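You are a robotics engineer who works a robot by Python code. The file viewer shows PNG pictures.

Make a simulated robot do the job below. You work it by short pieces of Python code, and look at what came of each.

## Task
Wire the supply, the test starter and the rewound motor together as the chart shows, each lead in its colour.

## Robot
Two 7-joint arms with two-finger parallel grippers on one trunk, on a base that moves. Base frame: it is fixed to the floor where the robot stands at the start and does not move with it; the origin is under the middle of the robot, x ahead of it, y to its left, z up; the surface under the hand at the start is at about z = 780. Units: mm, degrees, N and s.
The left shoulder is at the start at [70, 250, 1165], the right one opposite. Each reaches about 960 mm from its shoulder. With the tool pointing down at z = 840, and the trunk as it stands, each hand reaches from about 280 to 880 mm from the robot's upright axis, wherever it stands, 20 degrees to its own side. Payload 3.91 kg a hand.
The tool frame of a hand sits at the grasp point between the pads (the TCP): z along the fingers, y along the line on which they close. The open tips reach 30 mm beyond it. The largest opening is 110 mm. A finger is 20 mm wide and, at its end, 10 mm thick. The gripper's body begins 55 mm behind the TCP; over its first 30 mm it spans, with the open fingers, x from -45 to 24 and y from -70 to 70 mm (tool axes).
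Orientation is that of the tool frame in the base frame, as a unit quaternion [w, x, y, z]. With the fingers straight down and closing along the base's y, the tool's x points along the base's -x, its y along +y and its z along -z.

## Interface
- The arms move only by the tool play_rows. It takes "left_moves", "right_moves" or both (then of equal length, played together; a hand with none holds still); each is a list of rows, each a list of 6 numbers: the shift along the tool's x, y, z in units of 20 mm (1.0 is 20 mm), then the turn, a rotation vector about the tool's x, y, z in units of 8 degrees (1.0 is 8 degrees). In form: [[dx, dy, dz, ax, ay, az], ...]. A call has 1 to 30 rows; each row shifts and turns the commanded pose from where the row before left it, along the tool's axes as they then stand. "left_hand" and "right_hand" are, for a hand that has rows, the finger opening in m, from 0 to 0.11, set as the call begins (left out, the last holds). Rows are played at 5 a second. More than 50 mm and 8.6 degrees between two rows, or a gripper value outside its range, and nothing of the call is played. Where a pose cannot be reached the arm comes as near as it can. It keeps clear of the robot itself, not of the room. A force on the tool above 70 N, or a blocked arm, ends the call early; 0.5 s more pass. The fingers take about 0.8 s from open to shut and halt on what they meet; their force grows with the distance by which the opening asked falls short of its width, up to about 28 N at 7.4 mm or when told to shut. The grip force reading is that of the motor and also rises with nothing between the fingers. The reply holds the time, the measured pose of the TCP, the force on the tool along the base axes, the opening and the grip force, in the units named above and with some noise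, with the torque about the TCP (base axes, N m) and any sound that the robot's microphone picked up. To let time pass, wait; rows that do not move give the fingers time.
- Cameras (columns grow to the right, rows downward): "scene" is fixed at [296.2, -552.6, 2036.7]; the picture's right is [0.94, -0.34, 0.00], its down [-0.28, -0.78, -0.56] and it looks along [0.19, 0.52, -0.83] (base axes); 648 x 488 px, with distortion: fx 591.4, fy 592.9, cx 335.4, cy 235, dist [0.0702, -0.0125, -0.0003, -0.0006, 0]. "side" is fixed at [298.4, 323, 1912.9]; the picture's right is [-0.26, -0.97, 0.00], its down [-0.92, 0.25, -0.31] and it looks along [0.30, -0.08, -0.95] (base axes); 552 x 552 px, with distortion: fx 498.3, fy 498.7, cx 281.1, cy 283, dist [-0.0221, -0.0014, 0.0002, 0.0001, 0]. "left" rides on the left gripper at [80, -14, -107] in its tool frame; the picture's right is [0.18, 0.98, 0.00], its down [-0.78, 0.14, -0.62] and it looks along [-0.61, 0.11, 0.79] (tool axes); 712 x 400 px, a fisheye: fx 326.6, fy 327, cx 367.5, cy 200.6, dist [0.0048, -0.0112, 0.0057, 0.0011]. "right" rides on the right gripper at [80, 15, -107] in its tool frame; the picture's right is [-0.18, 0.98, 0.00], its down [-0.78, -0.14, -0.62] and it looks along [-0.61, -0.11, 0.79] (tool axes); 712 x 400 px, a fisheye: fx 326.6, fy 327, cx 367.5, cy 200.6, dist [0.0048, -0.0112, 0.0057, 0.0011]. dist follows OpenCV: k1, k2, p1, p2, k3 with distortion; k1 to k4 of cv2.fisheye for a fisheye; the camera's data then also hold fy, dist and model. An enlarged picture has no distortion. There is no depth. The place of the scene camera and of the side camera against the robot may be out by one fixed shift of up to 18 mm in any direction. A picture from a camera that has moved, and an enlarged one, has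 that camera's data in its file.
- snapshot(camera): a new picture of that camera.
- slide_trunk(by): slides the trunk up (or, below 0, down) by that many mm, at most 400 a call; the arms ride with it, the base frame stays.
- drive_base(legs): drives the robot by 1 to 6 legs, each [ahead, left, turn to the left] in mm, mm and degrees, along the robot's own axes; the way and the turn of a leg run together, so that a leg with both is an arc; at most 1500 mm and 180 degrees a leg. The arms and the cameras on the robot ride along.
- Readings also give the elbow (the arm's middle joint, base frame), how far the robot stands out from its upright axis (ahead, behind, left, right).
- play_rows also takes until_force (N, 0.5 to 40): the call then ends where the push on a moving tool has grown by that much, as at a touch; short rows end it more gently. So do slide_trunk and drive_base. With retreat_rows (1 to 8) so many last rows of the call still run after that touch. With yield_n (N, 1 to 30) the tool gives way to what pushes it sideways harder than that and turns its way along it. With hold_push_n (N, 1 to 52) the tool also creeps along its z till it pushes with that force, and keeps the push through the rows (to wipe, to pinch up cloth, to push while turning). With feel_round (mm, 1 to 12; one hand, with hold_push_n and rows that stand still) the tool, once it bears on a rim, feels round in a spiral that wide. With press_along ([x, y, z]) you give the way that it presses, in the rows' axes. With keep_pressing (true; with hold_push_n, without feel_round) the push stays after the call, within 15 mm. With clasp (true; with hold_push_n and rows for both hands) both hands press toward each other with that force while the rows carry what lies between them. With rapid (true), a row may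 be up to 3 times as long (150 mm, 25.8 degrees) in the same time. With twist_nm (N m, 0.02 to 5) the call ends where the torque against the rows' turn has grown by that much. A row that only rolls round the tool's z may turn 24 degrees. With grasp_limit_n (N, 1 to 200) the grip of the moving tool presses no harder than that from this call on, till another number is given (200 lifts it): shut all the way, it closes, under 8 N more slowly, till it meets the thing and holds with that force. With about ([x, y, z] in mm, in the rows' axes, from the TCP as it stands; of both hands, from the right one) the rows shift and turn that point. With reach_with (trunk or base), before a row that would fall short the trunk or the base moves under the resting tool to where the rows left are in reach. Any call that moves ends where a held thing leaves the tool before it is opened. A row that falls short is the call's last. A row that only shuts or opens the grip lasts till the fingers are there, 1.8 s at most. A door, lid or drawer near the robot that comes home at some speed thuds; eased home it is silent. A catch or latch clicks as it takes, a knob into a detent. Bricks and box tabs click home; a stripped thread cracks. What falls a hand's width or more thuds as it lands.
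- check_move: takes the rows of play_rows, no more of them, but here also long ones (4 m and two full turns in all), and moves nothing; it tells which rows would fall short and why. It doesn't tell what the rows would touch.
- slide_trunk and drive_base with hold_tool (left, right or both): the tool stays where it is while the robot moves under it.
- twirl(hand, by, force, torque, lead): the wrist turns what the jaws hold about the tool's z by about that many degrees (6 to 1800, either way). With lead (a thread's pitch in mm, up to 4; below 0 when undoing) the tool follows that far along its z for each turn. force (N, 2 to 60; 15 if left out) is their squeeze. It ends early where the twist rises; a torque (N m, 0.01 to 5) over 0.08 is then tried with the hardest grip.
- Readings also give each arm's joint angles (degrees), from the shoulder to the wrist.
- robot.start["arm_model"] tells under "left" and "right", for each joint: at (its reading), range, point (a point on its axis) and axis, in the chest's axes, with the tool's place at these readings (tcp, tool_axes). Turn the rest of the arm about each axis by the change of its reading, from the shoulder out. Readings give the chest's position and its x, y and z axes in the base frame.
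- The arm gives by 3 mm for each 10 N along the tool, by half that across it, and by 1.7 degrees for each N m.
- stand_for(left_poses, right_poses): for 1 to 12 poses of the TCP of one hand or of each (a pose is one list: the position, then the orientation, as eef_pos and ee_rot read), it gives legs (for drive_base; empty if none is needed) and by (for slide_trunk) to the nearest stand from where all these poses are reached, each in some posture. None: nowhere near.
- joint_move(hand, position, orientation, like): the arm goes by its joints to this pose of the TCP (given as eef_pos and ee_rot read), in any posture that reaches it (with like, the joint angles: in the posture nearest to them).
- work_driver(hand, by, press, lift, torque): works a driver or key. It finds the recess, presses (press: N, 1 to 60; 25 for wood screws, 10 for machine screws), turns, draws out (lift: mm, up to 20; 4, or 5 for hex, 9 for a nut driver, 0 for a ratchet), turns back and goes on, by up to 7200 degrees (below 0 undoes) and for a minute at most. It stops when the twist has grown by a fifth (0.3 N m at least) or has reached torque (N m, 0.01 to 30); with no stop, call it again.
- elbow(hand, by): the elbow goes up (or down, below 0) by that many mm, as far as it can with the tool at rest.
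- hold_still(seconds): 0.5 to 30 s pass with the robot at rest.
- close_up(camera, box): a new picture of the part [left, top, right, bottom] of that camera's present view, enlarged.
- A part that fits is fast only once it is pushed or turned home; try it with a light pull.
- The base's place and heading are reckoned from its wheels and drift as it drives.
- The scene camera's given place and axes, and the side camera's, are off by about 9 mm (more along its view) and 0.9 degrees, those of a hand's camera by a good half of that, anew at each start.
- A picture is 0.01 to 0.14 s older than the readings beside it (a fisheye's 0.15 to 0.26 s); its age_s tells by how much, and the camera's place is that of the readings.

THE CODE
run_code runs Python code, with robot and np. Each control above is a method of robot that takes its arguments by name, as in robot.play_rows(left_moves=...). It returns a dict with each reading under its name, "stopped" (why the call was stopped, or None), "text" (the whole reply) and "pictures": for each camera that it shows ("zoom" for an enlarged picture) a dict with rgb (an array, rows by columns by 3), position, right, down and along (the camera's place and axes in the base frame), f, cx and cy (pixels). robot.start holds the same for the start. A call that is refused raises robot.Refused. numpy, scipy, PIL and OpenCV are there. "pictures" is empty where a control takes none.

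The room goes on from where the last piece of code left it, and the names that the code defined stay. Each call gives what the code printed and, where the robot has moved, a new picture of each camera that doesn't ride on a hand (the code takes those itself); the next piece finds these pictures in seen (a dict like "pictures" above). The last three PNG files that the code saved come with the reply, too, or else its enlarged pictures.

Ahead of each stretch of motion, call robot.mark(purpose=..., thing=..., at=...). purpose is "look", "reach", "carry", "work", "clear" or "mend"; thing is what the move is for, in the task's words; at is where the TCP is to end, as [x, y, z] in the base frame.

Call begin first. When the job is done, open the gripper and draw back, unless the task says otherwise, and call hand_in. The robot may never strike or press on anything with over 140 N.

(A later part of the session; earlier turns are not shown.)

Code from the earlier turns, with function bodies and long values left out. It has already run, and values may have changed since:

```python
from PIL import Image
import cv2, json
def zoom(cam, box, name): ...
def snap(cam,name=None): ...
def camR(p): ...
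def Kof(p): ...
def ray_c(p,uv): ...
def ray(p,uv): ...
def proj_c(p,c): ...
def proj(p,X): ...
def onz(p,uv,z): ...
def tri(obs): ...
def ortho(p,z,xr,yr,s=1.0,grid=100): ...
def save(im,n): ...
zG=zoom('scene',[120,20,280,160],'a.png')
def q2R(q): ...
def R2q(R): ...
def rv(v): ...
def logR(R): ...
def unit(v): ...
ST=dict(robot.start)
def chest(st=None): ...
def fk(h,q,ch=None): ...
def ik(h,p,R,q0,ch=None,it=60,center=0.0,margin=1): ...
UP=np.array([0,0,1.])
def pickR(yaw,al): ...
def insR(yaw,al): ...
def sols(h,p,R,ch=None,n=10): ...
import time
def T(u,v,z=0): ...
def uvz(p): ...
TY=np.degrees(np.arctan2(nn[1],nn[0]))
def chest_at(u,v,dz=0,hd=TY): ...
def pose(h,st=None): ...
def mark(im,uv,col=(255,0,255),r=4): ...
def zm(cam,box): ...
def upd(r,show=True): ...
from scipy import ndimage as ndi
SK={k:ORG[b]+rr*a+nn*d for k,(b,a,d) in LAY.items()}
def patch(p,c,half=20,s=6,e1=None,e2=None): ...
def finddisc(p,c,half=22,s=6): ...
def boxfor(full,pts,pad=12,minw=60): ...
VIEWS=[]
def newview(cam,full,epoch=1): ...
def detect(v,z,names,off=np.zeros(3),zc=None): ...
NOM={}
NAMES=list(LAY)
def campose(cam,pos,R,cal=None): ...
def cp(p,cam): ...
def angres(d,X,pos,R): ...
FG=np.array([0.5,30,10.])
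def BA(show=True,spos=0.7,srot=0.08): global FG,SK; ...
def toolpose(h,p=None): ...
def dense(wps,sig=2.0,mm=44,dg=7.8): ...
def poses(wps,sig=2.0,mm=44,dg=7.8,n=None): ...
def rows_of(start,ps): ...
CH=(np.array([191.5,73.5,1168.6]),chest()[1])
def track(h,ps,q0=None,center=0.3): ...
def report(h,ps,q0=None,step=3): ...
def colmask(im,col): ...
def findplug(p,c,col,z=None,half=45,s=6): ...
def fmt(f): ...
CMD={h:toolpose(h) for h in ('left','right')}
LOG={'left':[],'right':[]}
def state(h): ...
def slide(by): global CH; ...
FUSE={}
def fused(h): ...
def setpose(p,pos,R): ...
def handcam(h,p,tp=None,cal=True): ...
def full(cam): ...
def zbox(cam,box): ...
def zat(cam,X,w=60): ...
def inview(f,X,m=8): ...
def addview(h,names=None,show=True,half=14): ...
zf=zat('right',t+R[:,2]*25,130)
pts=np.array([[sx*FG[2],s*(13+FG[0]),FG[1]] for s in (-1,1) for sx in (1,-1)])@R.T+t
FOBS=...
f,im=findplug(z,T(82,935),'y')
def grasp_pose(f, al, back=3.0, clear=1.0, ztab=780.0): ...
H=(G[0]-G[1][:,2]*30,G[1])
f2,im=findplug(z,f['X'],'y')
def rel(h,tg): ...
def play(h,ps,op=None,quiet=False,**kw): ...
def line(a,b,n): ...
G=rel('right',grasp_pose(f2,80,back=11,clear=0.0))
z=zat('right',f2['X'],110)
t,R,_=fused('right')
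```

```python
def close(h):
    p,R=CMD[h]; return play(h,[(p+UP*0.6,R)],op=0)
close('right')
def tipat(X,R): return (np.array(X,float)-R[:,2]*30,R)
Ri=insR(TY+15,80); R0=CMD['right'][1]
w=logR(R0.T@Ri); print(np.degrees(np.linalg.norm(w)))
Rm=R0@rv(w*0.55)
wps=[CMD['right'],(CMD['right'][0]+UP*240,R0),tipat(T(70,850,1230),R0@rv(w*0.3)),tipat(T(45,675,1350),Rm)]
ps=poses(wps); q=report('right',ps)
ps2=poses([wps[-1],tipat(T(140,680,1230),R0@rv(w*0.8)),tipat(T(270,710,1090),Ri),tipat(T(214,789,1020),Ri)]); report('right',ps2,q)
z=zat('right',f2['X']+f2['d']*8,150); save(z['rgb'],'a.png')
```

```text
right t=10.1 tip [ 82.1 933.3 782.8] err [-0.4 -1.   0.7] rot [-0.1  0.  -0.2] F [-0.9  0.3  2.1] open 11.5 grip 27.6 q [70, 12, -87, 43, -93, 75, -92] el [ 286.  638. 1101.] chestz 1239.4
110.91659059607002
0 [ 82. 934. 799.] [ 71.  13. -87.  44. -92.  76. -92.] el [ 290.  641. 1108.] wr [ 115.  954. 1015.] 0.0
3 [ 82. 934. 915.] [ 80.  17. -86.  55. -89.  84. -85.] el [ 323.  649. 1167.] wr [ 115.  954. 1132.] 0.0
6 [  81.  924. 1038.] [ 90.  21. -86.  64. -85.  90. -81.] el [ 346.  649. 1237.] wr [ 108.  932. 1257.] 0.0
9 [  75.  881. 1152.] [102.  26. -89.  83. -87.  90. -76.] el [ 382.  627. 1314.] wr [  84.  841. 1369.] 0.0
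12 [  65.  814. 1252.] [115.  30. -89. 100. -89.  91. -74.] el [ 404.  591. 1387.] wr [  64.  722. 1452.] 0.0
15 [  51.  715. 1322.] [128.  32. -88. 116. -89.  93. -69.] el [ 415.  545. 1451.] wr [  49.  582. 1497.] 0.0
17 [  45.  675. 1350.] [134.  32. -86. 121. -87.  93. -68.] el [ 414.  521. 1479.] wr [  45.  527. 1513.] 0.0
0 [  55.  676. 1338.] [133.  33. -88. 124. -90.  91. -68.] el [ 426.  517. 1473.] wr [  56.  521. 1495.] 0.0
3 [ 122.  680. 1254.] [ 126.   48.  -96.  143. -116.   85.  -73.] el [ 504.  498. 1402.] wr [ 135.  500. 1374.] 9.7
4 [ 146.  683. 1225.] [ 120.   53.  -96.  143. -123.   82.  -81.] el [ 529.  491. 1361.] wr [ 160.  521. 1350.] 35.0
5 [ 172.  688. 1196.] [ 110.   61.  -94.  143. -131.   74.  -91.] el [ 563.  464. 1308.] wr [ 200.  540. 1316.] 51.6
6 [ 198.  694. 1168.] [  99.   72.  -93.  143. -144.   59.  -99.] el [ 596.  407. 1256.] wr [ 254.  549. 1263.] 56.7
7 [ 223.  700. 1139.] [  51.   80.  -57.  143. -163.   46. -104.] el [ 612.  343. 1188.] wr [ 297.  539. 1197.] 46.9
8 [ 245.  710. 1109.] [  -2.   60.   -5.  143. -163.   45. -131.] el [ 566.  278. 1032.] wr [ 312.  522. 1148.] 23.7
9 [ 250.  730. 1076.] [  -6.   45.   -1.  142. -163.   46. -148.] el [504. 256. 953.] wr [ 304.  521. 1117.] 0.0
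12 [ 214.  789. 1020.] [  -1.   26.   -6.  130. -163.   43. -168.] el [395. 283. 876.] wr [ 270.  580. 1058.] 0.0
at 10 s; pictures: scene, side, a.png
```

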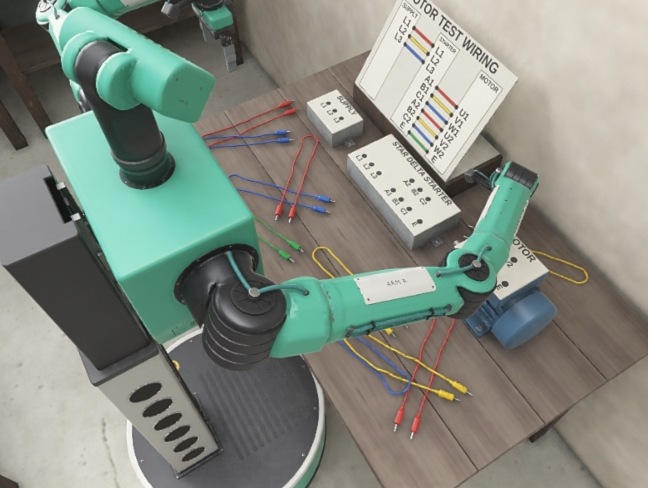

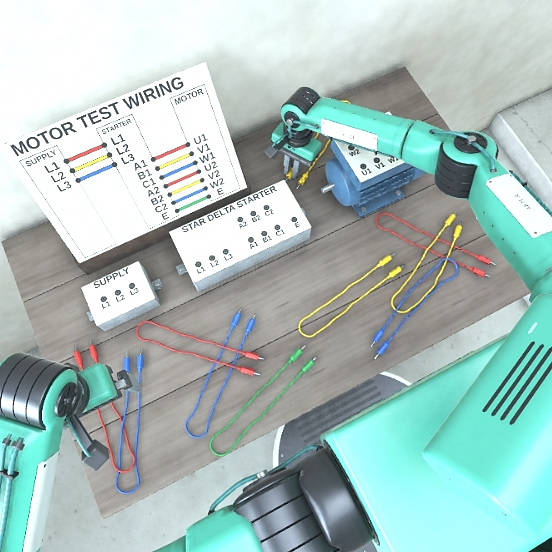

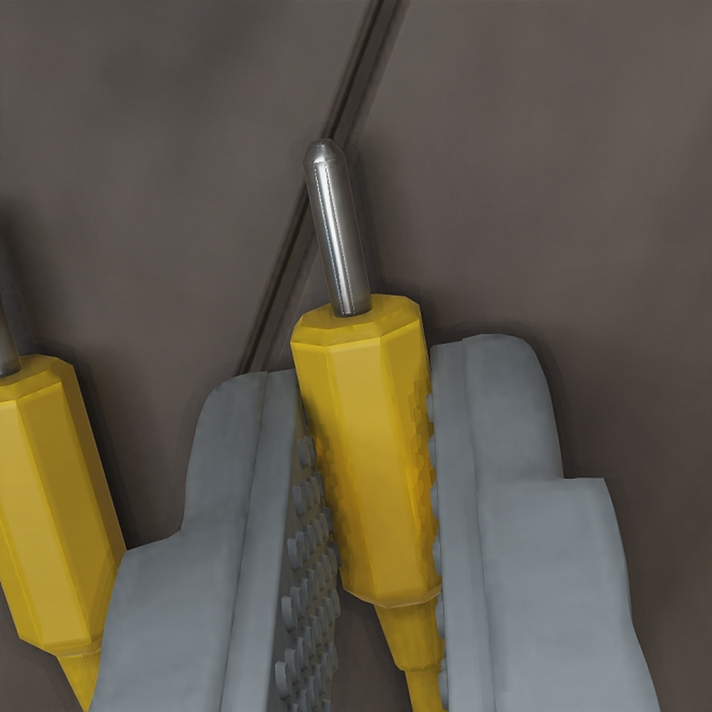

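```python
def inhand(h,f,tp=None):
    # pin tip and pin direction in the tool frame, from the plug's place on the table at the grasp
    t,R=tp or fused(h)[:2]; P=R.T@(f['X']+f['d']*31-t); d=R.T@f['d']; P[1]=0; d[1]=0
    return P,unit(d)
PIN={'right':inhand('right',f2)}; print(PIN)
t,R,_=fused('right'); print(proj(z,[t+R@PIN['right'][0],t+R@(PIN['right'][0]-16*PIN['right'][1])]))
Ri=insR(TY+30,80); w=logR(R0.T@Ri); Rm=R0@rv(w*0.35)
wps=[CMD['right'],(CMD['right'][0]+UP*240,R0),tipat(T(70,850,1230),R0@rv(w*0.15)),tipat(T(40,680,1350),Rm)]
ps=poses(wps); q=report('right',ps,step=6)
ps2=poses([wps[-1],tipat(T(140,690,1230),R0@rv(w*0.4)),tipat(T(240,730,1090),R0@rv(w*0.7)),tipat(T(214,789,1020),Ri)]); report('right',ps2,q,step=2)
ck=robot.check_move(right_moves=rows_of(CMD['right'],(ps+ps2)[::-1][::2][::-1]))['text']; print(ck)
if ck.startswith('every'):
    robot.mark(purpose='carry',thing='yellow lead, first plug to motor V1',at=(SK['V1']+UP*16-Ri[:,2]*30).tolist())
    play('right',ps); snap('right','a.png')
```

```text
{'right': (array([31.5,  0. , 31.6]), array([1. , 0. , 0.2]))}
[[319.7 136.6]
 [352.6 306.8]]
0 [ 82. 934. 800.] [ 71.  13. -87.  44. -92.  76. -92.] el [ 291.  641. 1109.] wr [ 115.  954. 1016.] 0.0
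6 [  80.  920. 1053.] [ 91.  21. -86.  64. -83.  91. -80.] el [ 348.  648. 1243.] wr [ 110.  931. 1271.] 0.0
12 [  60.  791. 1271.] [115.  30. -87.  95. -77.  94. -71.] el [ 403.  590. 1390.] wr [  77.  738. 1484.] 0.0
16 [  40.  680. 1350.] [130.  31. -84. 110. -73.  94. -66.] el [ 414.  537. 1462.] wr [  57.  585. 1548.] 0.0
0 [  51.  681. 1337.] [129.  33. -85. 113. -74.  92. -67.] el [ 426.  533. 1456.] wr [  68.  585. 1534.] 0.0
2 [  98.  686. 1281.] [126.  42. -89. 122. -81.  88. -69.] el [ 476.  517. 1418.] wr [ 116.  582. 1474.] 0.0
4 [ 148.  695. 1217.] [120.  53. -92. 132. -94.  82. -74.] el [ 529.  490. 1365.] wr [ 170.  575. 1400.] 0.0
6 [ 193.  712. 1156.] [ 111.   65.  -97.  140. -115.   72.  -84.] el [ 576.  443. 1301.] wr [ 225.  561. 1314.] 0.0
8 [ 226.  729. 1103.] [  98.   75. -101.  142. -140.   56.  -93.] el [ 604.  386. 1250.] wr [ 275.  556. 1230.] 0.0
10 [ 231.  751. 1066.] [  74.   78.  -89.  138. -163.   42.  -95.] el [ 609.  366. 1209.] wr [ 300.  564. 1159.] 0.0
12 [ 221.  775. 1037.] [  13.   64.  -27.  131. -162.   31. -130.] el [ 575.  325. 1058.] wr [ 314.  585. 1096.] 0.0
14 [ 214.  789. 1020.] [   9.   59.  -25.  125. -160.   21. -143.] el [ 559.  318. 1026.] wr [ 322.  601. 1058.] 0.0
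every row is in reach
right t=14.0 tip [  40.3  677.3 1347.6] err [ 0.4 -2.7 -2.5] rot [ 0.2 -0.1 -0. ] F [-0.1  0.2 -1.2] open 11.5 grip 27.6 q [122, 31, -75, 111, -77, 100, -64] el [ 413.  563. 1427.] chestz 1237.0
at 15 s; pictures: scene, side, a.png
```

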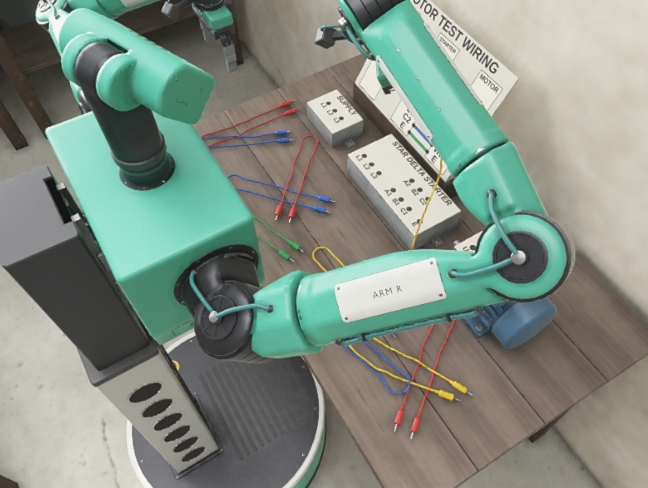

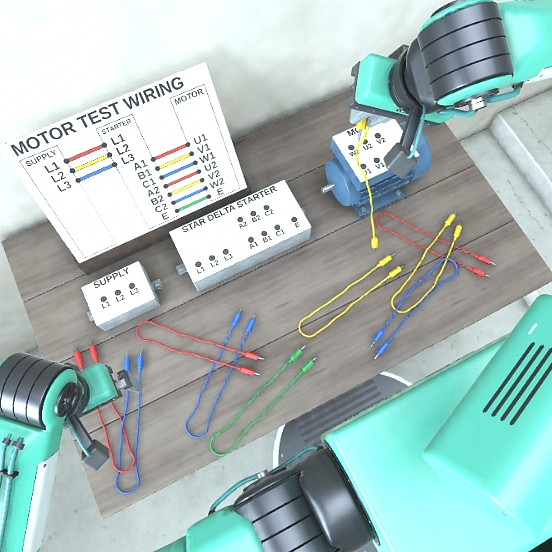

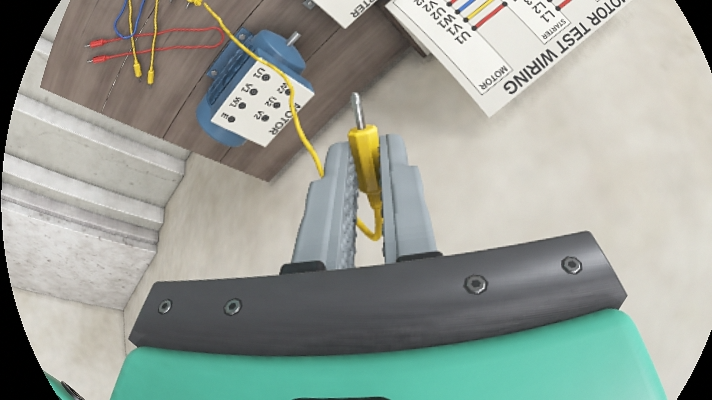

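```python
ims=[]
for i in range(3):
    z=zbox('side',[320,180,420,280]); m=colmask(z['rgb'],'y'); ims.append(z['rgb']); time.sleep(0.3)
zl=zbox('left',[0,30,120,150]); zr=zbox('right',[150,0,250,60])
save(cv2.resize(np.hstack(ims+[cv2.resize(zl['rgb'],(552,552))]),None,fx=0.6,fy=0.6),'a.png'); save(zr['rgb'],'b.png')
```

```text
at 22 s; pictures: a.png, b.png
```

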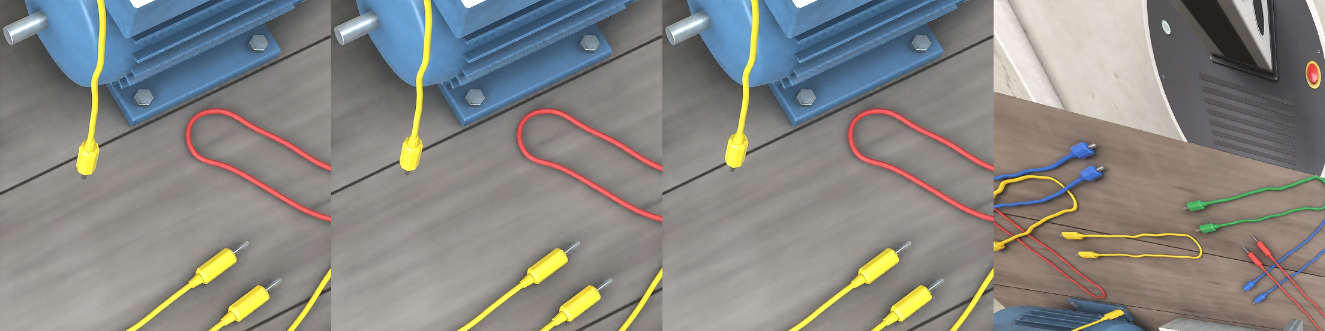

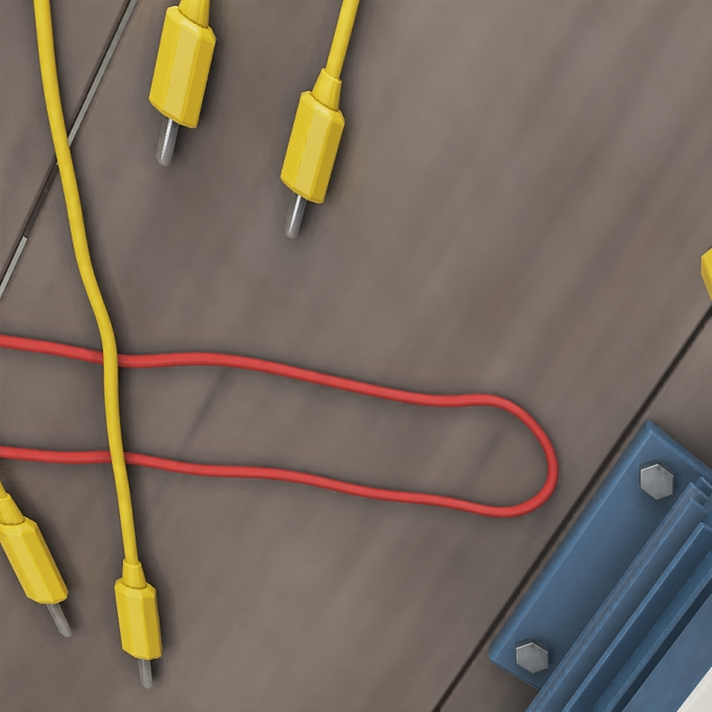

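```python
def blob(z,col,k=17):
    m=cv2.morphologyEx(colmask(z['rgb'],col).astype(np.uint8),cv2.MORPH_OPEN,cv2.getStructuringElement(cv2.MORPH_ELLIPSE,(k,k)))
    lab,n=ndi.label(m); return [np.array(ndi.center_of_mass(lab==i))[::-1] for i in range(1,n+1)]
for i in range(8):
    z=zbox('side',[290,180,400,290]); bs=[b_ for b_ in blob(z,'y') if b_[1]<370 and b_[1]+b_[0]<800]
    zl=zbox('left',[0,100,110,190]); bl=blob(zl,'y',7)
    print([uvz(onz(z,b_,850)).round().tolist() for b_ in bs],[[(uvz(tri([(z,b_),(zl,c_)])[0]).round().tolist(),tri([(z,b_),(zl,c_)])[1][0]) for c_ in bl if tri([(z,b_),(zl,c_)])[1][0]<12] for b_ in bs])
save(np.hstack([z['rgb'],cv2.resize(zl['rgb'],(552,552))]),'a.png')
```

```text
[[104.0, 727.0, 850.0]] [[([96.0, 716.0, 877.0], 1.4), ([58.0, 691.0, 982.0], 9.8)]]
[[104.0, 727.0, 850.0]] [[([95.0, 716.0, 877.0], 1.4), ([58.0, 692.0, 981.0], 9.7)]]
[[104.0, 726.0, 850.0]] [[([96.0, 716.0, 877.0], 1.4), ([58.0, 692.0, 981.0], 9.7)]]
[[104.0, 727.0, 850.0]] [[([95.0, 716.0, 877.0], 1.4), ([58.0, 692.0, 981.0], 9.7)]]
[[104.0, 727.0, 850.0]] [[([96.0, 716.0, 877.0], 1.4), ([58.0, 692.0, 981.0], 9.6)]]
[[104.0, 727.0, 850.0]] [[([96.0, 716.0, 877.0], 1.4), ([58.0, 692.0, 981.0], 9.6)]]
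[[104.0, 727.0, 850.0]] [[([95.0, 716.0, 877.0], 1.4), ([58.0, 691.0, 982.0], 9.8)]]
[[104.0, 727.0, 850.0]] [[([96.0, 716.0, 877.0], 1.4), ([58.0, 692.0, 981.0], 9.6)]]
at 22 s; pictures: a.png
```

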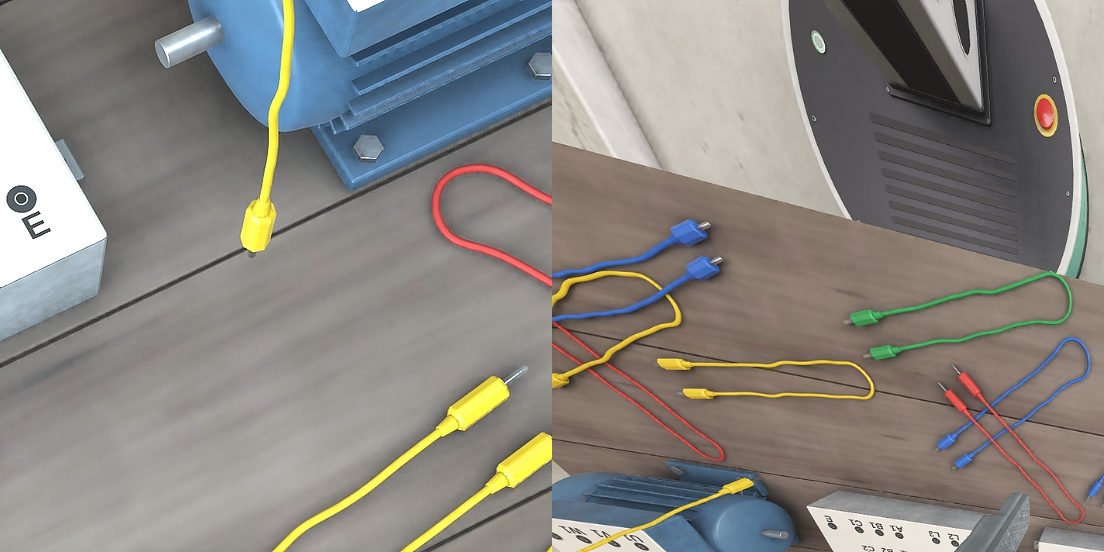

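```python
def ins_pose(h,k,yaw,gap):
    # tool pose with the pin upright and its tip `gap` above socket k
    P,d=PIN[h]; al=np.degrees(np.arctan2(d[0],d[2])); R=insR(yaw,al)
    return SK[k]+UP*gap-R@P,R
Hv=ins_pose('right','V1',TY+30,35); w=logR(Rm.T@Hv[1])
psA=poses([CMD['right'],tipat(T(-15,645,1285),Rm),tipat(T(40,655,1200),Rm),tipat(T(150,690,1110),Rm@rv(w*0.25)),(Hv[0]+UP*30+T(10,-35),Rm@rv(w*0.75)),Hv],mm=22,dg=6)
print(len(psA)); report('right',psA,step=3)
ck=robot.check_move(right_moves=rows_of(CMD['right'],psA))['text']; print(ck)
if ck.startswith('every'):
    play('right',psA); snap('right','a.png')
```

```text
27
0 [  35.  677. 1344.] [124.  30. -77. 111. -77.  98. -64.] el [ 407.  561. 1436.] wr [  52.  582. 1542.] 0.0
3 [   0.  654. 1301.] [126.  27. -83. 116. -77.  92. -56.] el [ 385.  563. 1452.] wr [  18.  560. 1499.] 0.0
6 [  12.  650. 1243.] [124.  29. -88. 123. -81.  86. -53.] el [ 400.  565. 1437.] wr [  29.  555. 1441.] 0.0
9 [  50.  659. 1193.] [121.  35. -93. 130. -89.  83. -54.] el [ 438.  558. 1407.] wr [  68.  558. 1388.] 0.0
12 [  97.  673. 1153.] [ 117.   44.  -98.  137. -102.   80.  -59.] el [ 487.  537. 1369.] wr [ 118.  554. 1337.] 0.0
15 [ 144.  690. 1115.] [ 110.   55. -102.  142. -119.   75.  -68.] el [ 537.  501. 1317.] wr [ 171.  550. 1283.] 0.0
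18 [ 183.  720. 1082.] [  99.   66. -104.  143. -143.   64.  -81.] el [ 579.  446. 1258.] wr [ 227.  551. 1217.] 0.0
21 [ 215.  750. 1053.] [  56.   74.  -71.  138. -163.   47.  -99.] el [ 601.  375. 1170.] wr [ 283.  563. 1147.] 0.0
24 [ 217.  781. 1028.] [  11.   61.  -27.  129. -162.   29. -133.] el [ 568.  324. 1043.] wr [ 314.  590. 1082.] 0.0
26 [ 212.  793. 1020.] [  10.   58.  -26.  125. -160.   21. -144.] el [ 556.  322. 1024.] wr [ 321.  605. 1058.] 0.0
every row is in reach
right t=28.8 tip [ 213.6  791.1 1018.7] err [ 1.4 -1.8 -1.2] rot [0.4 0.1 0.1] F [-0.3 -0.3 -0.4] open 11.5 grip 28.0 q [11, 60, -28, 125, -165, 20, -136] el [ 565.  323. 1036.] chestz 1237.1
at 30 s; pictures: scene, side, a.png
```

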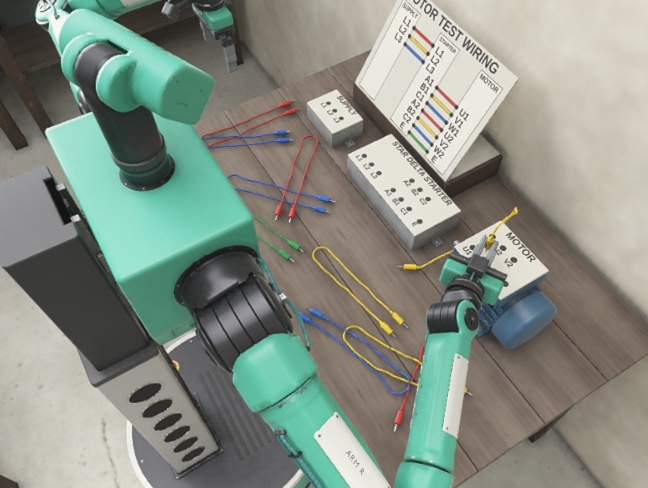

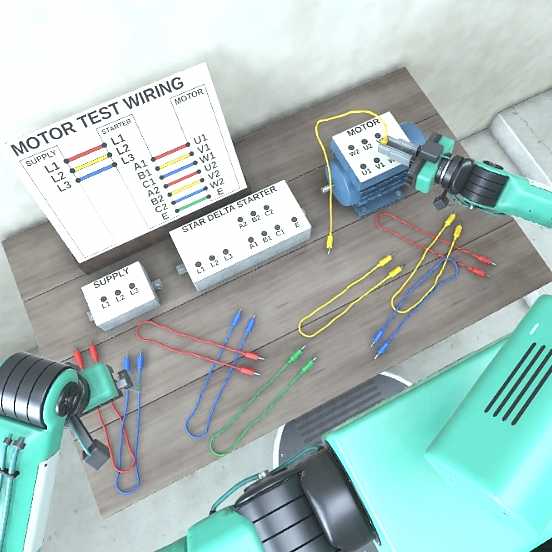

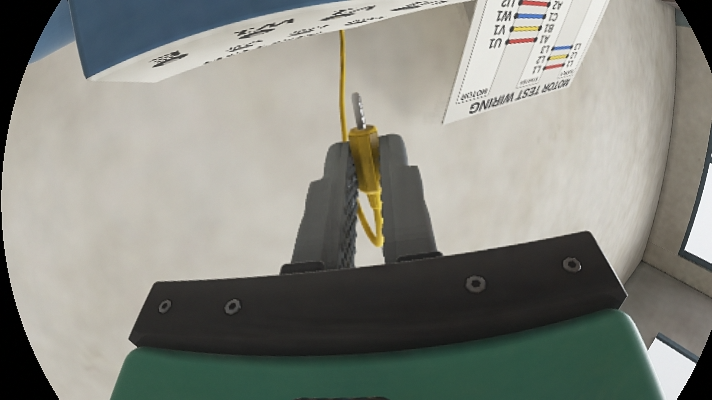

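```python
def pinpts(h):
    t,R,_=fused(h); P,d=PIN[h]; return np.array([t+R@P,t+R@(P-16*d),t+R@(P-46*d)])
def pinviews(h,k,cams=('side','scene'),w=(50,50),wh=130):
    X=pinpts(h); Z={}; ims=[]
    for c,ww in list(zip(cams,w))+[(h,wh)]:
        z=zat(c,[X[0],X[1]] if c==h else [X[1],SK[k]],ww); Z[c]=z; im=z['rgb'].copy(); mark(im,proj(z,np.vstack([X,SK[k]])),r=3); print(c,proj(z,X[:2]).round(1).tolist())
        ims.append(np.pad(im,((0,712-im.shape[0]),(0,0),(0,0))))
    save(np.hstack(ims),'a.png'); print('offsets',np.cumsum([0]+[i.shape[1] for i in ims])); return Z
Z=pinviews('right','V1')
```

```text
side [[290.0, 263.0], [306.7, 216.0]]
scene [[337.7, 225.3], [354.1, 184.5]]
right [[343.5, 287.8], [380.0, 476.8]]
offsets [   0  552 1200 1912]
at 36 s; pictures: a.png
```

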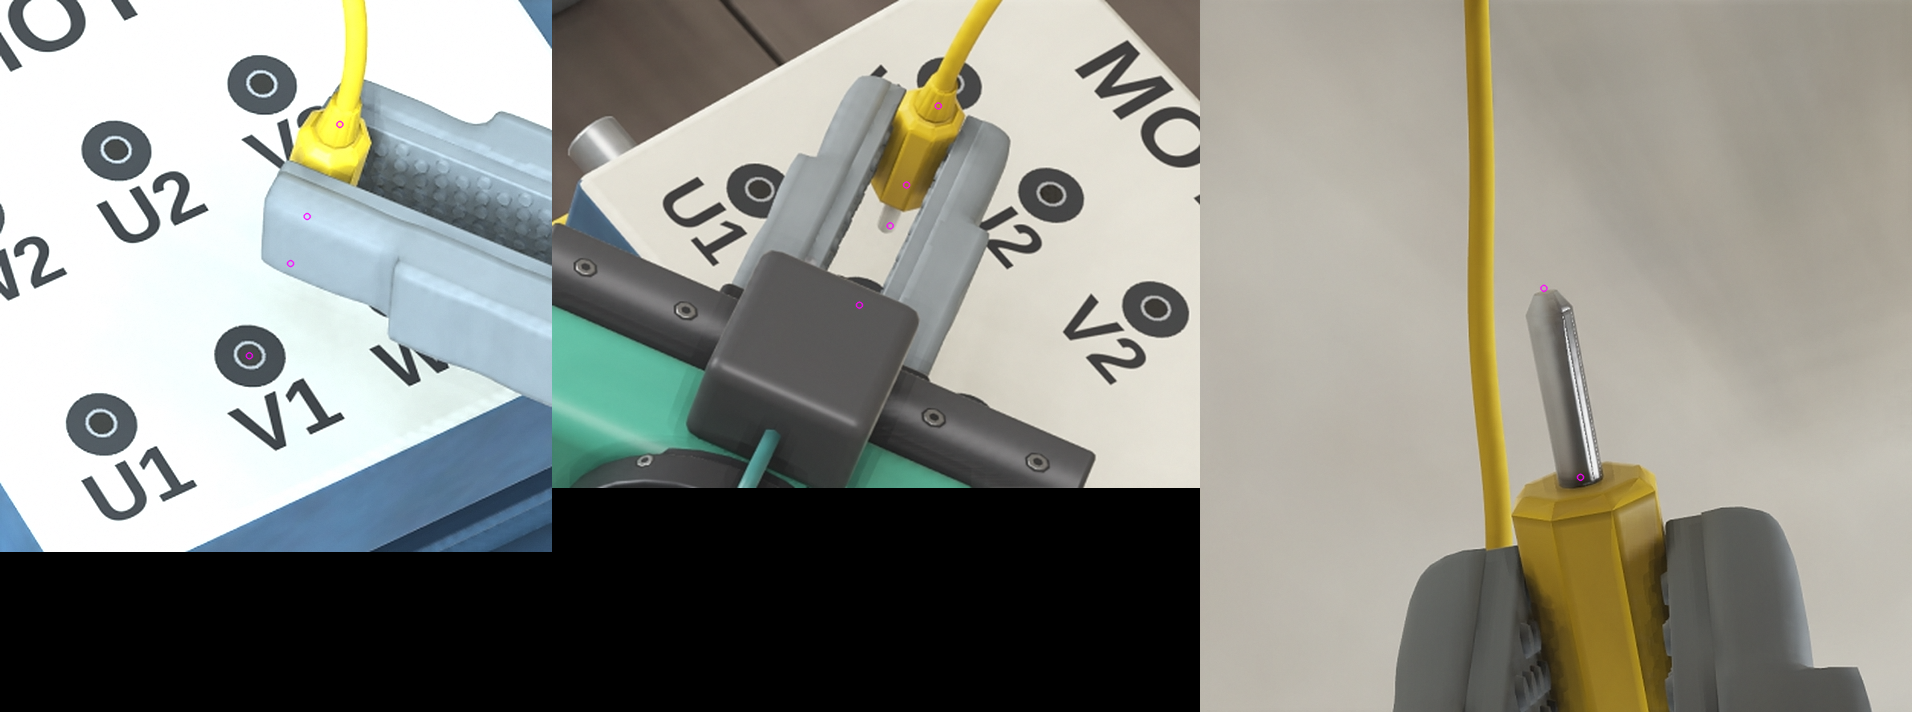

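```python
Xp=pinpts('right')
Xm,e=tri([(Z['side'],(335,133)),(Z['scene'],(936-552,110))]); print('rear seen - expected',uvz(Xm-Xp[2]),e)
tg=rel('right',ins_pose('right','V1',TY+30,4))
tg=(tg[0]-0.5*(Xm-Xp[2])*[1,1,0],tg[1])
play('right',line(CMD['right'],tg,4))
print('pin-socket',uvz(pinpts('right')[0]-SK['V1']))
robot.mark(purpose='work',thing='yellow plug into motor V1',at=(tg[0]-UP*20).tolist())
def press(h,N=20,fr=4,n=5):
    d=CMD[h][1].T@(-UP)
    r=upd(robot.play_rows(**{h+'_moves':[[0]*6]*n},hold_push_n=N,feel_round=fr,press_along=d.round(4).tolist()),False)
    print('STOP',r['stopped'],{k:v for k,v in r.items() if k not in robot.start and k!='pictures' and 'joints allow' not in k}); print(state(h)); return r
r=press('right'); print(r['text'])
print('pin-socket',uvz(pinpts('right')[0]-SK['V1']))
```

```text
rear seen - expected [-0.3  0.2 -2.5] [0.3, 0.3]
right t=37.4 tip [211.2 792.4 988.9] err [ 0.  -1.9 -0.6] rot [0.2 0.2 0. ] F [-0.4 -0.6 -0.2] open 11.5 grip 27.8 q [6, 56, -26, 122, -162, 18, -145] el [ 545.  306. 1005.] chestz 1237.4
pin-socket [-1.8 -0.6  4.7]
STOP stopped in row 5 (right hand): it sank and bears again, or is held from two sides; the commanded pose is now the measured one {'left_mean force': [-0.08, -0.02, 0.06], 'right_mean force': [0.11, -1.45, 7.46], 'the right tool went since the first touch': [-0.7, -0.9, -15.6], 'heard': 'snap', 'stopped in row 5 (right hand)': 'it sank and bears again, or is held from two sides; the commanded pose is now the measured one'}
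right t=41.6 tip [213.5 792.3 970.6] err [  1.9  -2.5 -20.8] rot [ 1.9 -3.1 -0.9] F [-0.5 -1.1  2.4] open 11.5 grip 28.0 q [2, 51, -22, 120, -165, 13, -149] el [527. 291. 977.] chestz 1237.1
time_s: 41.6
left_eef_pos: [429.3, 566.9, 1146.9]
left_ee_rot: [-0.002, -0.106, 0.994, 0.0]
left_ft_force: [0.1, 0.4, 0.1]
left_mean force: [-0.08, -0.02, 0.06]
left_ft_torque: [-0.02, 0.03, 0.01]
left_opening: 110.1
left_grasp_force: 0.0
left_joint angles: [-6.1, 80.0, 31.6, 133.6, 100.7, -115.2, 42.7]
left_elbow: [128.5, 719.4, 1174.6]
right_eef_pos: [797.2, -59.5, 973.9]
right_ee_rot: [0.625, -0.267, 0.696, 0.232]
right_ft_force: [-1.2, 0.3, 2.4]
right_mean force: [0.11, -1.45, 7.46]
right_ft_torque: [0.01, 0.07, 0.03]
right_opening: 11.5
right_grasp_force: 28.0
right_joint angles: [1.7, 50.7, -22.2, 119.6, -164.9, 12.9, -148.7]
right_elbow: [396.7, -453.1, 976.8]
right joints allow a turn about the tool's z of: [260.0, -20.0]
the right tool went since the first touch: [-0.7, -0.9, -15.6]
trunk travel left (down, up): [-670.0, 270.0]
robot x, y, heading: [187.9, 71.1, 11.9]
stands out: [604.0, 290.0, 726.0, 642.0]
chest position: [189.5, 72.2, 1237.1]
chest axes: [[0.978, 0.2085, -0.0018], [-0.2085, 0.978, -0.0005], [0.0017, 0.0009, 1.0]]
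heard: snap
stopped in row 5 (right hand): it sank and bears again, or is held from two sides; the commanded pose is now the measured one
pin-socket [ -0.2   1.4 -14.3]
at 42 s; pictures: scene, side
```

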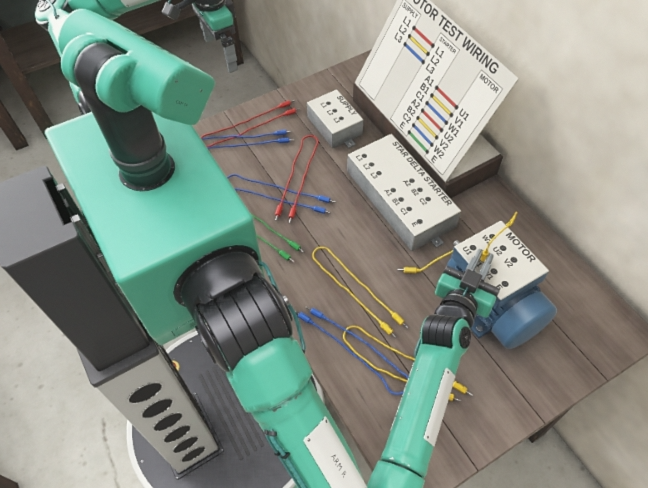

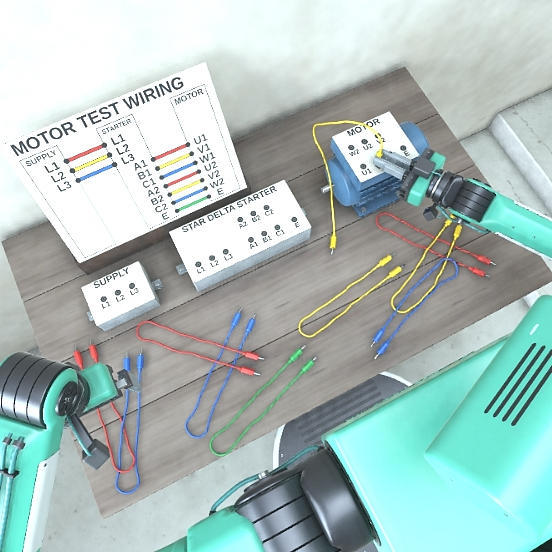

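```python
CMD['right']=fused('right')[:2]
Z=pinviews('right','V1')
im=np.array(Image.open('a.png')); save(cv2.resize(im,None,fx=0.7,fy=0.7,interpolation=cv2.INTER_AREA),'a.png')
z=zat('side',T(50,700,786),70); f,im=findplug(z,T(50,700),'y'); print(fmt(f)); save(z['rgb'],'b.png')
print(fmt(findplug(zat('scene',T(50,700,786),70),T(50,700),'y')[0]))
```

```text
side [[264.0, 322.6], [282.7, 282.7]]
scene [[317.0, 276.7], [329.6, 241.4]]
right [[343.5, 287.8], [380.0, 476.8]]
offsets [   0  552 1200 1912]
uvz [ 83.3 717.1 786.5] yaw 157.1 w 13.9 l 30.3
uvz [ 84.4 717.5 786.5] yaw 157.8 w 15.5 l 30.7
at 42 s; pictures: a.png, b.png
```

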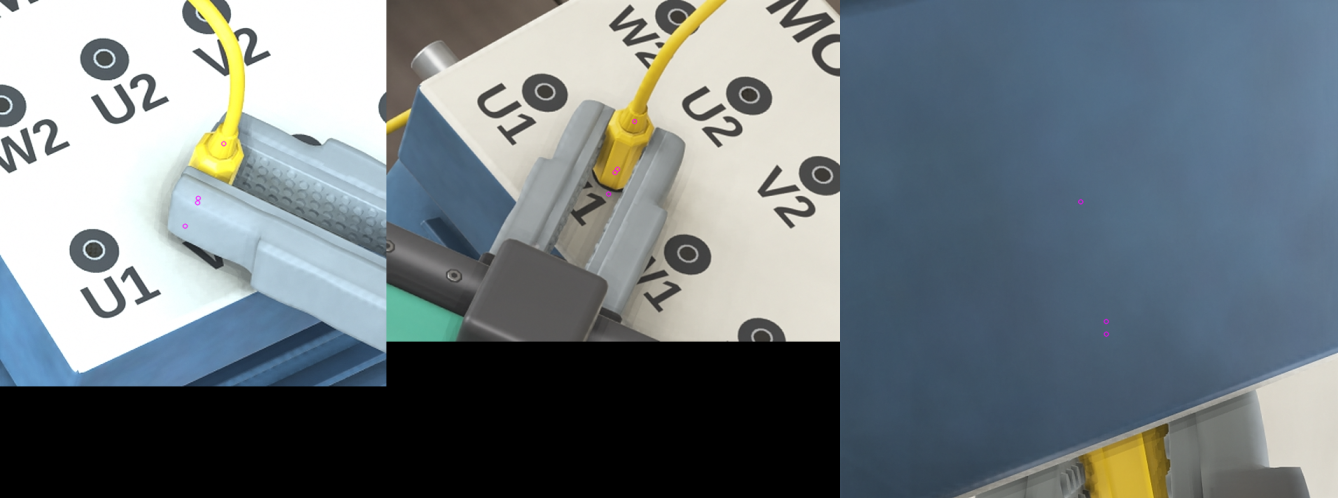

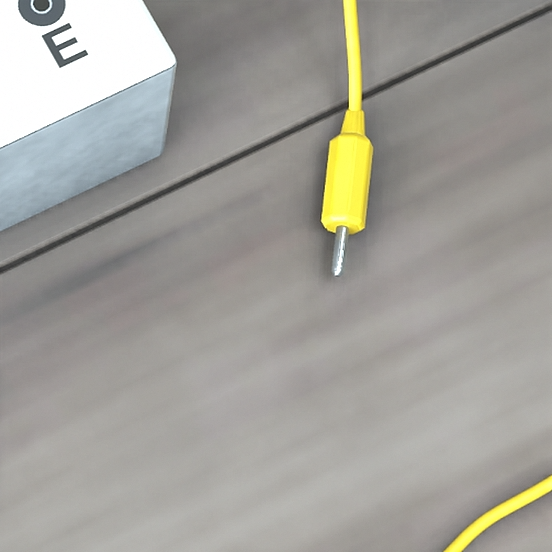

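```python
def boxpts(lo,hi,st=6,edges=False):
    ax=[np.linspace(l,h_,max(2,int(np.ceil((h_-l)/st))+1)) for l,h_ in zip(lo,hi)]
    G=np.stack(np.meshgrid(*ax,indexing='ij'),-1).reshape(-1,3); on=(np.isclose(G,lo)|np.isclose(G,hi)).sum(1)
    return G[on>=(2 if edges else 1)]
def cylpts(a,b,r,st=8,edges=False):
    a=np.array(a,float);b=np.array(b,float); d=unit(b-a); e1=unit(np.cross(d,[0.3,0.5,0.8])); e2=np.cross(d,e1); L=np.linalg.norm(b-a)
    th=np.linspace(0,2*np.pi,int(2*np.pi*r/st)+4,endpoint=False); ring=np.outer(np.cos(th),e1)*r+np.outer(np.sin(th),e2)*r
    ts=[0,L] if edges else np.linspace(0,L,int(L/st)+2)
    return np.vstack([a+d*t+ring for t in ts]+([] if edges else [a+ring*0.5,b+ring*0.5]))
def handparts(h,op,edges=False):
    st=3 if edges else 7; o=op/2; P={}
    for s in (1,-1):
        P['tip%d'%s]=boxpts([-10,o,12],[10,o+10,30],3.4,edges)*[1,s,1]
        P['fin%d'%s]=np.vstack([boxpts([-10,o,-38],[10,o+15,12],4,edges),boxpts([-12,o,-55],[12,o+18,-38],st,edges)])*[1,s,1]
    P['rail']=boxpts([-24,-68,-70],[24,68,-55],st,edges); P['body']=boxpts([-22,-62,-115],[22,62,-70],st,edges); P['dbox']=boxpts([-46,-16,-115],[-22,16,-75],st,edges)
    P['flange']=cylpts([0,0,-115],[0,0,-150],42,st,edges)
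    c,Rc=NOM[h]; P['cam']=boxpts([-15,-15,-31],[15,15,0],st,edges)@Rc.T+c
    P['brk']=cylpts(c-Rc[:,2]*16,[35,c[1]*0.5,-130],8,st,edges)
    return P
def armparts(h,q,t=None,edges=False):
    tt,R,P,A=fk(h,q,CH); d=0 if t is None else t-tt; P=P+d
    return {'wrist':cylpts(P[5]-A[5]*42,P[5]+A[5]*42,42,8,edges),'fore':cylpts(P[3],P[5],42,16,edges),'elbow':cylpts(P[3]-A[3]*55,P[3]+A[3]*55,58,14,edges)}
def overlay(z,h,tp,op,q):
    im=z['rgb'].copy(); t,R=tp
    for k,P in handparts(h,op,True).items():
        for u,v in proj(z,P@R.T+t): cv2.circle(im,(int(u),int(v)),1,(255,0,255) if k!='cam' else (255,255,0),-1)
    for k,P in armparts(h,q,t,True).items():
        for u,v in proj(z,P): cv2.circle(im,(int(u),int(v)),1,(255,0,0),-1)
    return im
tp=fused('right')[:2]; z=zat('side',tp[0]-tp[1][:,2]*100,150)
i1=overlay(z,'right',tp,11.5,ST['right_joint angles'])
tl=fused('left')[:2]; z=zat('side',tl[0]-tl[1][:,2]*100,170)
i2=overlay(z,'left',tl,110,ST['left_joint angles'])
i3=overlay(cp(zG,'scene'),'left',pose('left',robot.start),110,ST['left_joint angles'])
save(np.hstack([i1,i2,np.pad(i3,((0,64),(0,0),(0,0)))]),'a.png')
```

```text
at 42 s; pictures: a.png
```

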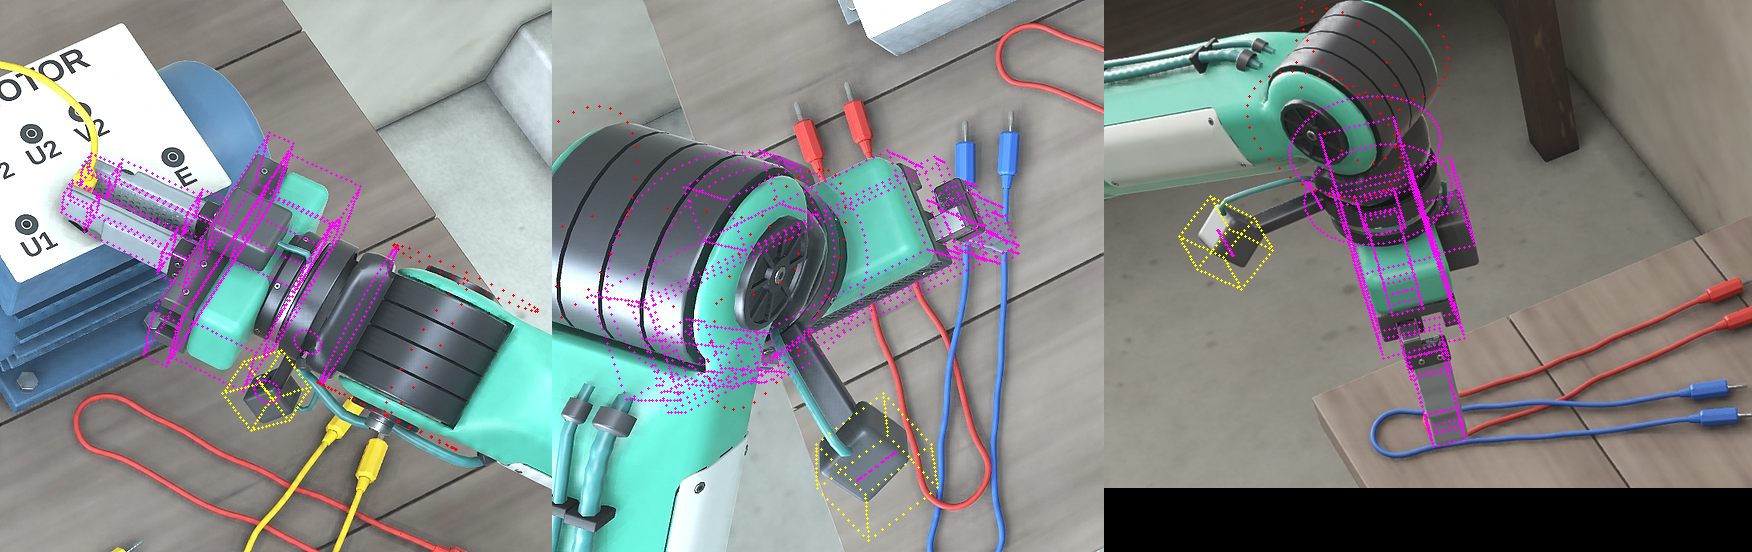

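```python
def handparts(h,op,edges=False):
    st=3 if edges else 7; o=op/2; P={}
    for s in (1,-1):
        P['tip%d'%s]=boxpts([-10,o,12],[10,o+10,30],3.4,edges)*[1,s,1]
        P['fin%d'%s]=np.vstack([boxpts([-10,o,-38],[10,o+15,12],4,edges),boxpts([-12,o,-55],[12,o+18,-38],st,edges)])*[1,s,1]
    P['rail']=boxpts([-24,-68,-70],[24,68,-55],st,edges); P['body']=boxpts([-22,-62,-108],[22,62,-70],st,edges); P['dbox']=boxpts([-46,-16,-110],[-22,16,-72],st,edges)
    P['flange']=cylpts([0,0,-108],[0,0,-155],38,st,edges)
    c,Rc=NOM[h]; P['cam']=boxpts([-13,-13,-25],[13,13,1],st,edges)@Rc.T+c
    P['brk']=cylpts(c-Rc[:,2]*14,[35,c[1]*0.5,-128],8,st,edges)
    return P
def armparts(h,q,t=None,edges=False):
    tt,R,P,A=fk(h,q,CH); d=0 if t is None else t-tt; P=P+d
    return {'wrist':cylpts(P[5]-A[5]*42,P[5]+A[5]*42,38,8,edges),'fore':cylpts(P[3],P[5],40,16,edges),'elbow':cylpts(P[3]-A[3]*55,P[3]+A[3]*55,58,14,edges)}
def sdbox(U,lo,hi):
    c=(np.array(lo)+hi)/2; d=np.abs(U-c)-(np.array(hi)-lo)/2
    return np.linalg.norm(np.maximum(d,0),axis=1)+np.minimum(d.max(1),0)
def sdcyl(U,ax,c,r,lo,hi):
    o=[i for i in range(3) if i!=ax]; d=np.c_[np.linalg.norm(U[:,o]-c,axis=1)-r,np.abs(U[:,ax]-(lo+hi)/2)-(hi-lo)/2]
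    return np.linalg.norm(np.maximum(d,0),axis=1)+np.minimum(d.max(1),0)
PLUGGED={'V1':'y'}
def env(U,skip=()):
    E={'table':sdbox(U,[-660,388,740],[495,1100,780]),'sup':sdbox(U,[-488,766,780],[-347,867,839]),'sta':sdbox(U,[-259,754,780],[42,894,849]),
       'term':sdbox(U,[157,756,890],[308,885,954]),'mot':sdcyl(U,0,[822,846],64,136,365),'shaft':sdcyl(U,0,[823,846],8,106,140),'foot':sdbox(U,[165,748,780],[305,897,793]),
       'stand':sdbox(U,[-490,903,780],[-38,1095,866])}
    nrm=unit([0,-0.88,0.47]); E['chart']=np.maximum(np.maximum(-(U-[0,905,866])@-nrm,U[:,0]+45),U[:,2]-1125)
    for k in PLUGGED:
        if k not in skip: s=uvz(SK[k]); E['p'+k]=np.minimum(sdcyl(U,2,s[:2],7,s[2],s[2]+30),sdcyl(U,2,s[:2],4,s[2],s[2]+42))
    return E
def clear(h,tp,op,q=None,skip=(),n=3,notip=True):
    t,R=tp; parts={k:P@R.T+t for k,P in handparts(h,op).items()}
    if q is not None: parts.update(armparts(h,q,t))
    out=[]
    for k,P in parts.items():
        for e,d in env(uvz(P),skip).items():
            if notip and e=='table' and k[:3] in('tip','fin'): continue
            out.append((round(float(d.min()),1),k,e))
    return sorted(out)[:n]
fY=dict(f); fY['X']=T(83.8,717.3,786.5); fY['yaw']=157.4
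for al in (60,65,70,75):
    for dy in (0,-15):
        g=dict(fY); g['yaw']+=dy; G=grasp_pose(g,al,back=9); q=track('right',poses([CMD['right'],G]))[-1]
        print(al,dy,q[0].round(),round(q[1],1),clear('right',G,24,q[0]))
    P,d=inhand('right',fY,grasp_pose(fY,al,back=9)); 
    for yw in (0,30):
        R=insR(TY+yw,al); I=(SK['B1']-UP*16-R@P,R); q=track('right',poses([CMD['right'],I]))[-1]; print('   ins',yw,q[0].round(),clear('right',I,12,q[0],n=4))
```

```text
60 0 [ 47.  29. -63.  83. -97.  93. -99.] 0.0 [(-22.1, 'dbox', 'mot'), (-21.7, 'wrist', 'term'), (-16.2, 'flange', 'term')]
60 -15 [  41.   30.  -55.   87. -101.   90.  -86.] 0.0 [(-29.8, 'wrist', 'term'), (-26.9, 'flange', 'term'), (-21.6, 'dbox', 'mot')]
   ins 0 [   8.    3.  -27.  107. -163.   53. -171.] [(6.1, 'tip-1', 'sta'), (6.1, 'tip1', 'sta'), (15.1, 'fin-1', 'sta'), (15.1, 'fin1', 'sta')]
   ins 30 [  15.   12.  -38.  108. -163.   52. -171.] [(6.1, 'tip-1', 'sta'), (6.1, 'tip1', 'sta'), (14.6, 'elbow', 'table'), (15.1, 'fin-1', 'sta')]
65 0 [  47.   29.  -63.   87. -102.   93.  -96.] 0.0 [(-14.0, 'dbox', 'mot'), (-13.4, 'wrist', 'term'), (-8.3, 'flange', 'term')]
65 -15 [  40.   29.  -54.   90. -107.   92.  -84.] 0.0 [(-18.4, 'wrist', 'term'), (-17.1, 'flange', 'term'), (-13.6, 'dbox', 'mot')]
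   ins 0 [   6.    4.  -27.  106. -163.   46. -171.] [(5.3, 'tip-1', 'sta'), (5.3, 'tip1', 'sta'), (12.9, 'fin-1', 'sta'), (12.9, 'fin1', 'sta')]
   ins 30 [  14.   14.  -38.  107. -163.   45. -171.] [(5.3, 'tip-1', 'sta'), (5.3, 'tip1', 'sta'), (12.9, 'fin-1', 'sta'), (12.9, 'fin1', 'sta')]
70 0 [  45.   29.  -61.   90. -108.   94.  -94.] 0.0 [(-7.9, 'dbox', 'mot'), (-4.5, 'wrist', 'term'), (-0.0, 'flange', 'term')]
70 -15 [  40.   29.  -55.   93. -112.   93.  -81.] 0.0 [(-9.8, 'wrist', 'term'), (-7.4, 'flange', 'term'), (-6.8, 'dbox', 'mot')]
   ins 0 [   5.    4.  -28.  105. -163.   38. -171.] [(4.7, 'tip-1', 'sta'), (4.7, 'tip1', 'sta'), (10.8, 'fin-1', 'sta'), (10.8, 'fin1', 'sta')]
   ins 30 [  13.   15.  -39.  106. -163.   37. -171.] [(4.7, 'tip-1', 'sta'), (4.7, 'tip1', 'sta'), (10.8, 'fin-1', 'sta'), (10.8, 'fin1', 'sta')]
75 0 [  44.   29.  -61.   93. -114.   94.  -92.] 0.0 [(-1.2, 'dbox', 'mot'), (4.8, 'wrist', 'term'), (8.5, 'fore', 'term')]
75 -15 [  39.   28.  -55.   95. -118.   95.  -79.] 0.0 [(0.5, 'wrist', 'term'), (0.6, 'dbox', 'mot'), (2.8, 'flange', 'term')]
   ins 0 [   4.    5.  -28.  104. -163.   30. -171.] [(4.1, 'tip-1', 'sta'), (4.1, 'tip1', 'sta'), (8.8, 'fin-1', 'sta'), (8.8, 'fin1', 'sta')]
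   ins 30 [  12.   15.  -39.  105. -163.   29. -171.] [(4.1, 'tip-1', 'sta'), (4.1, 'tip1', 'sta'), (8.8, 'fin-1', 'sta'), (8.8, 'fin1', 'sta')]
at 42 s; pictures: none, as the robot has not moved
```

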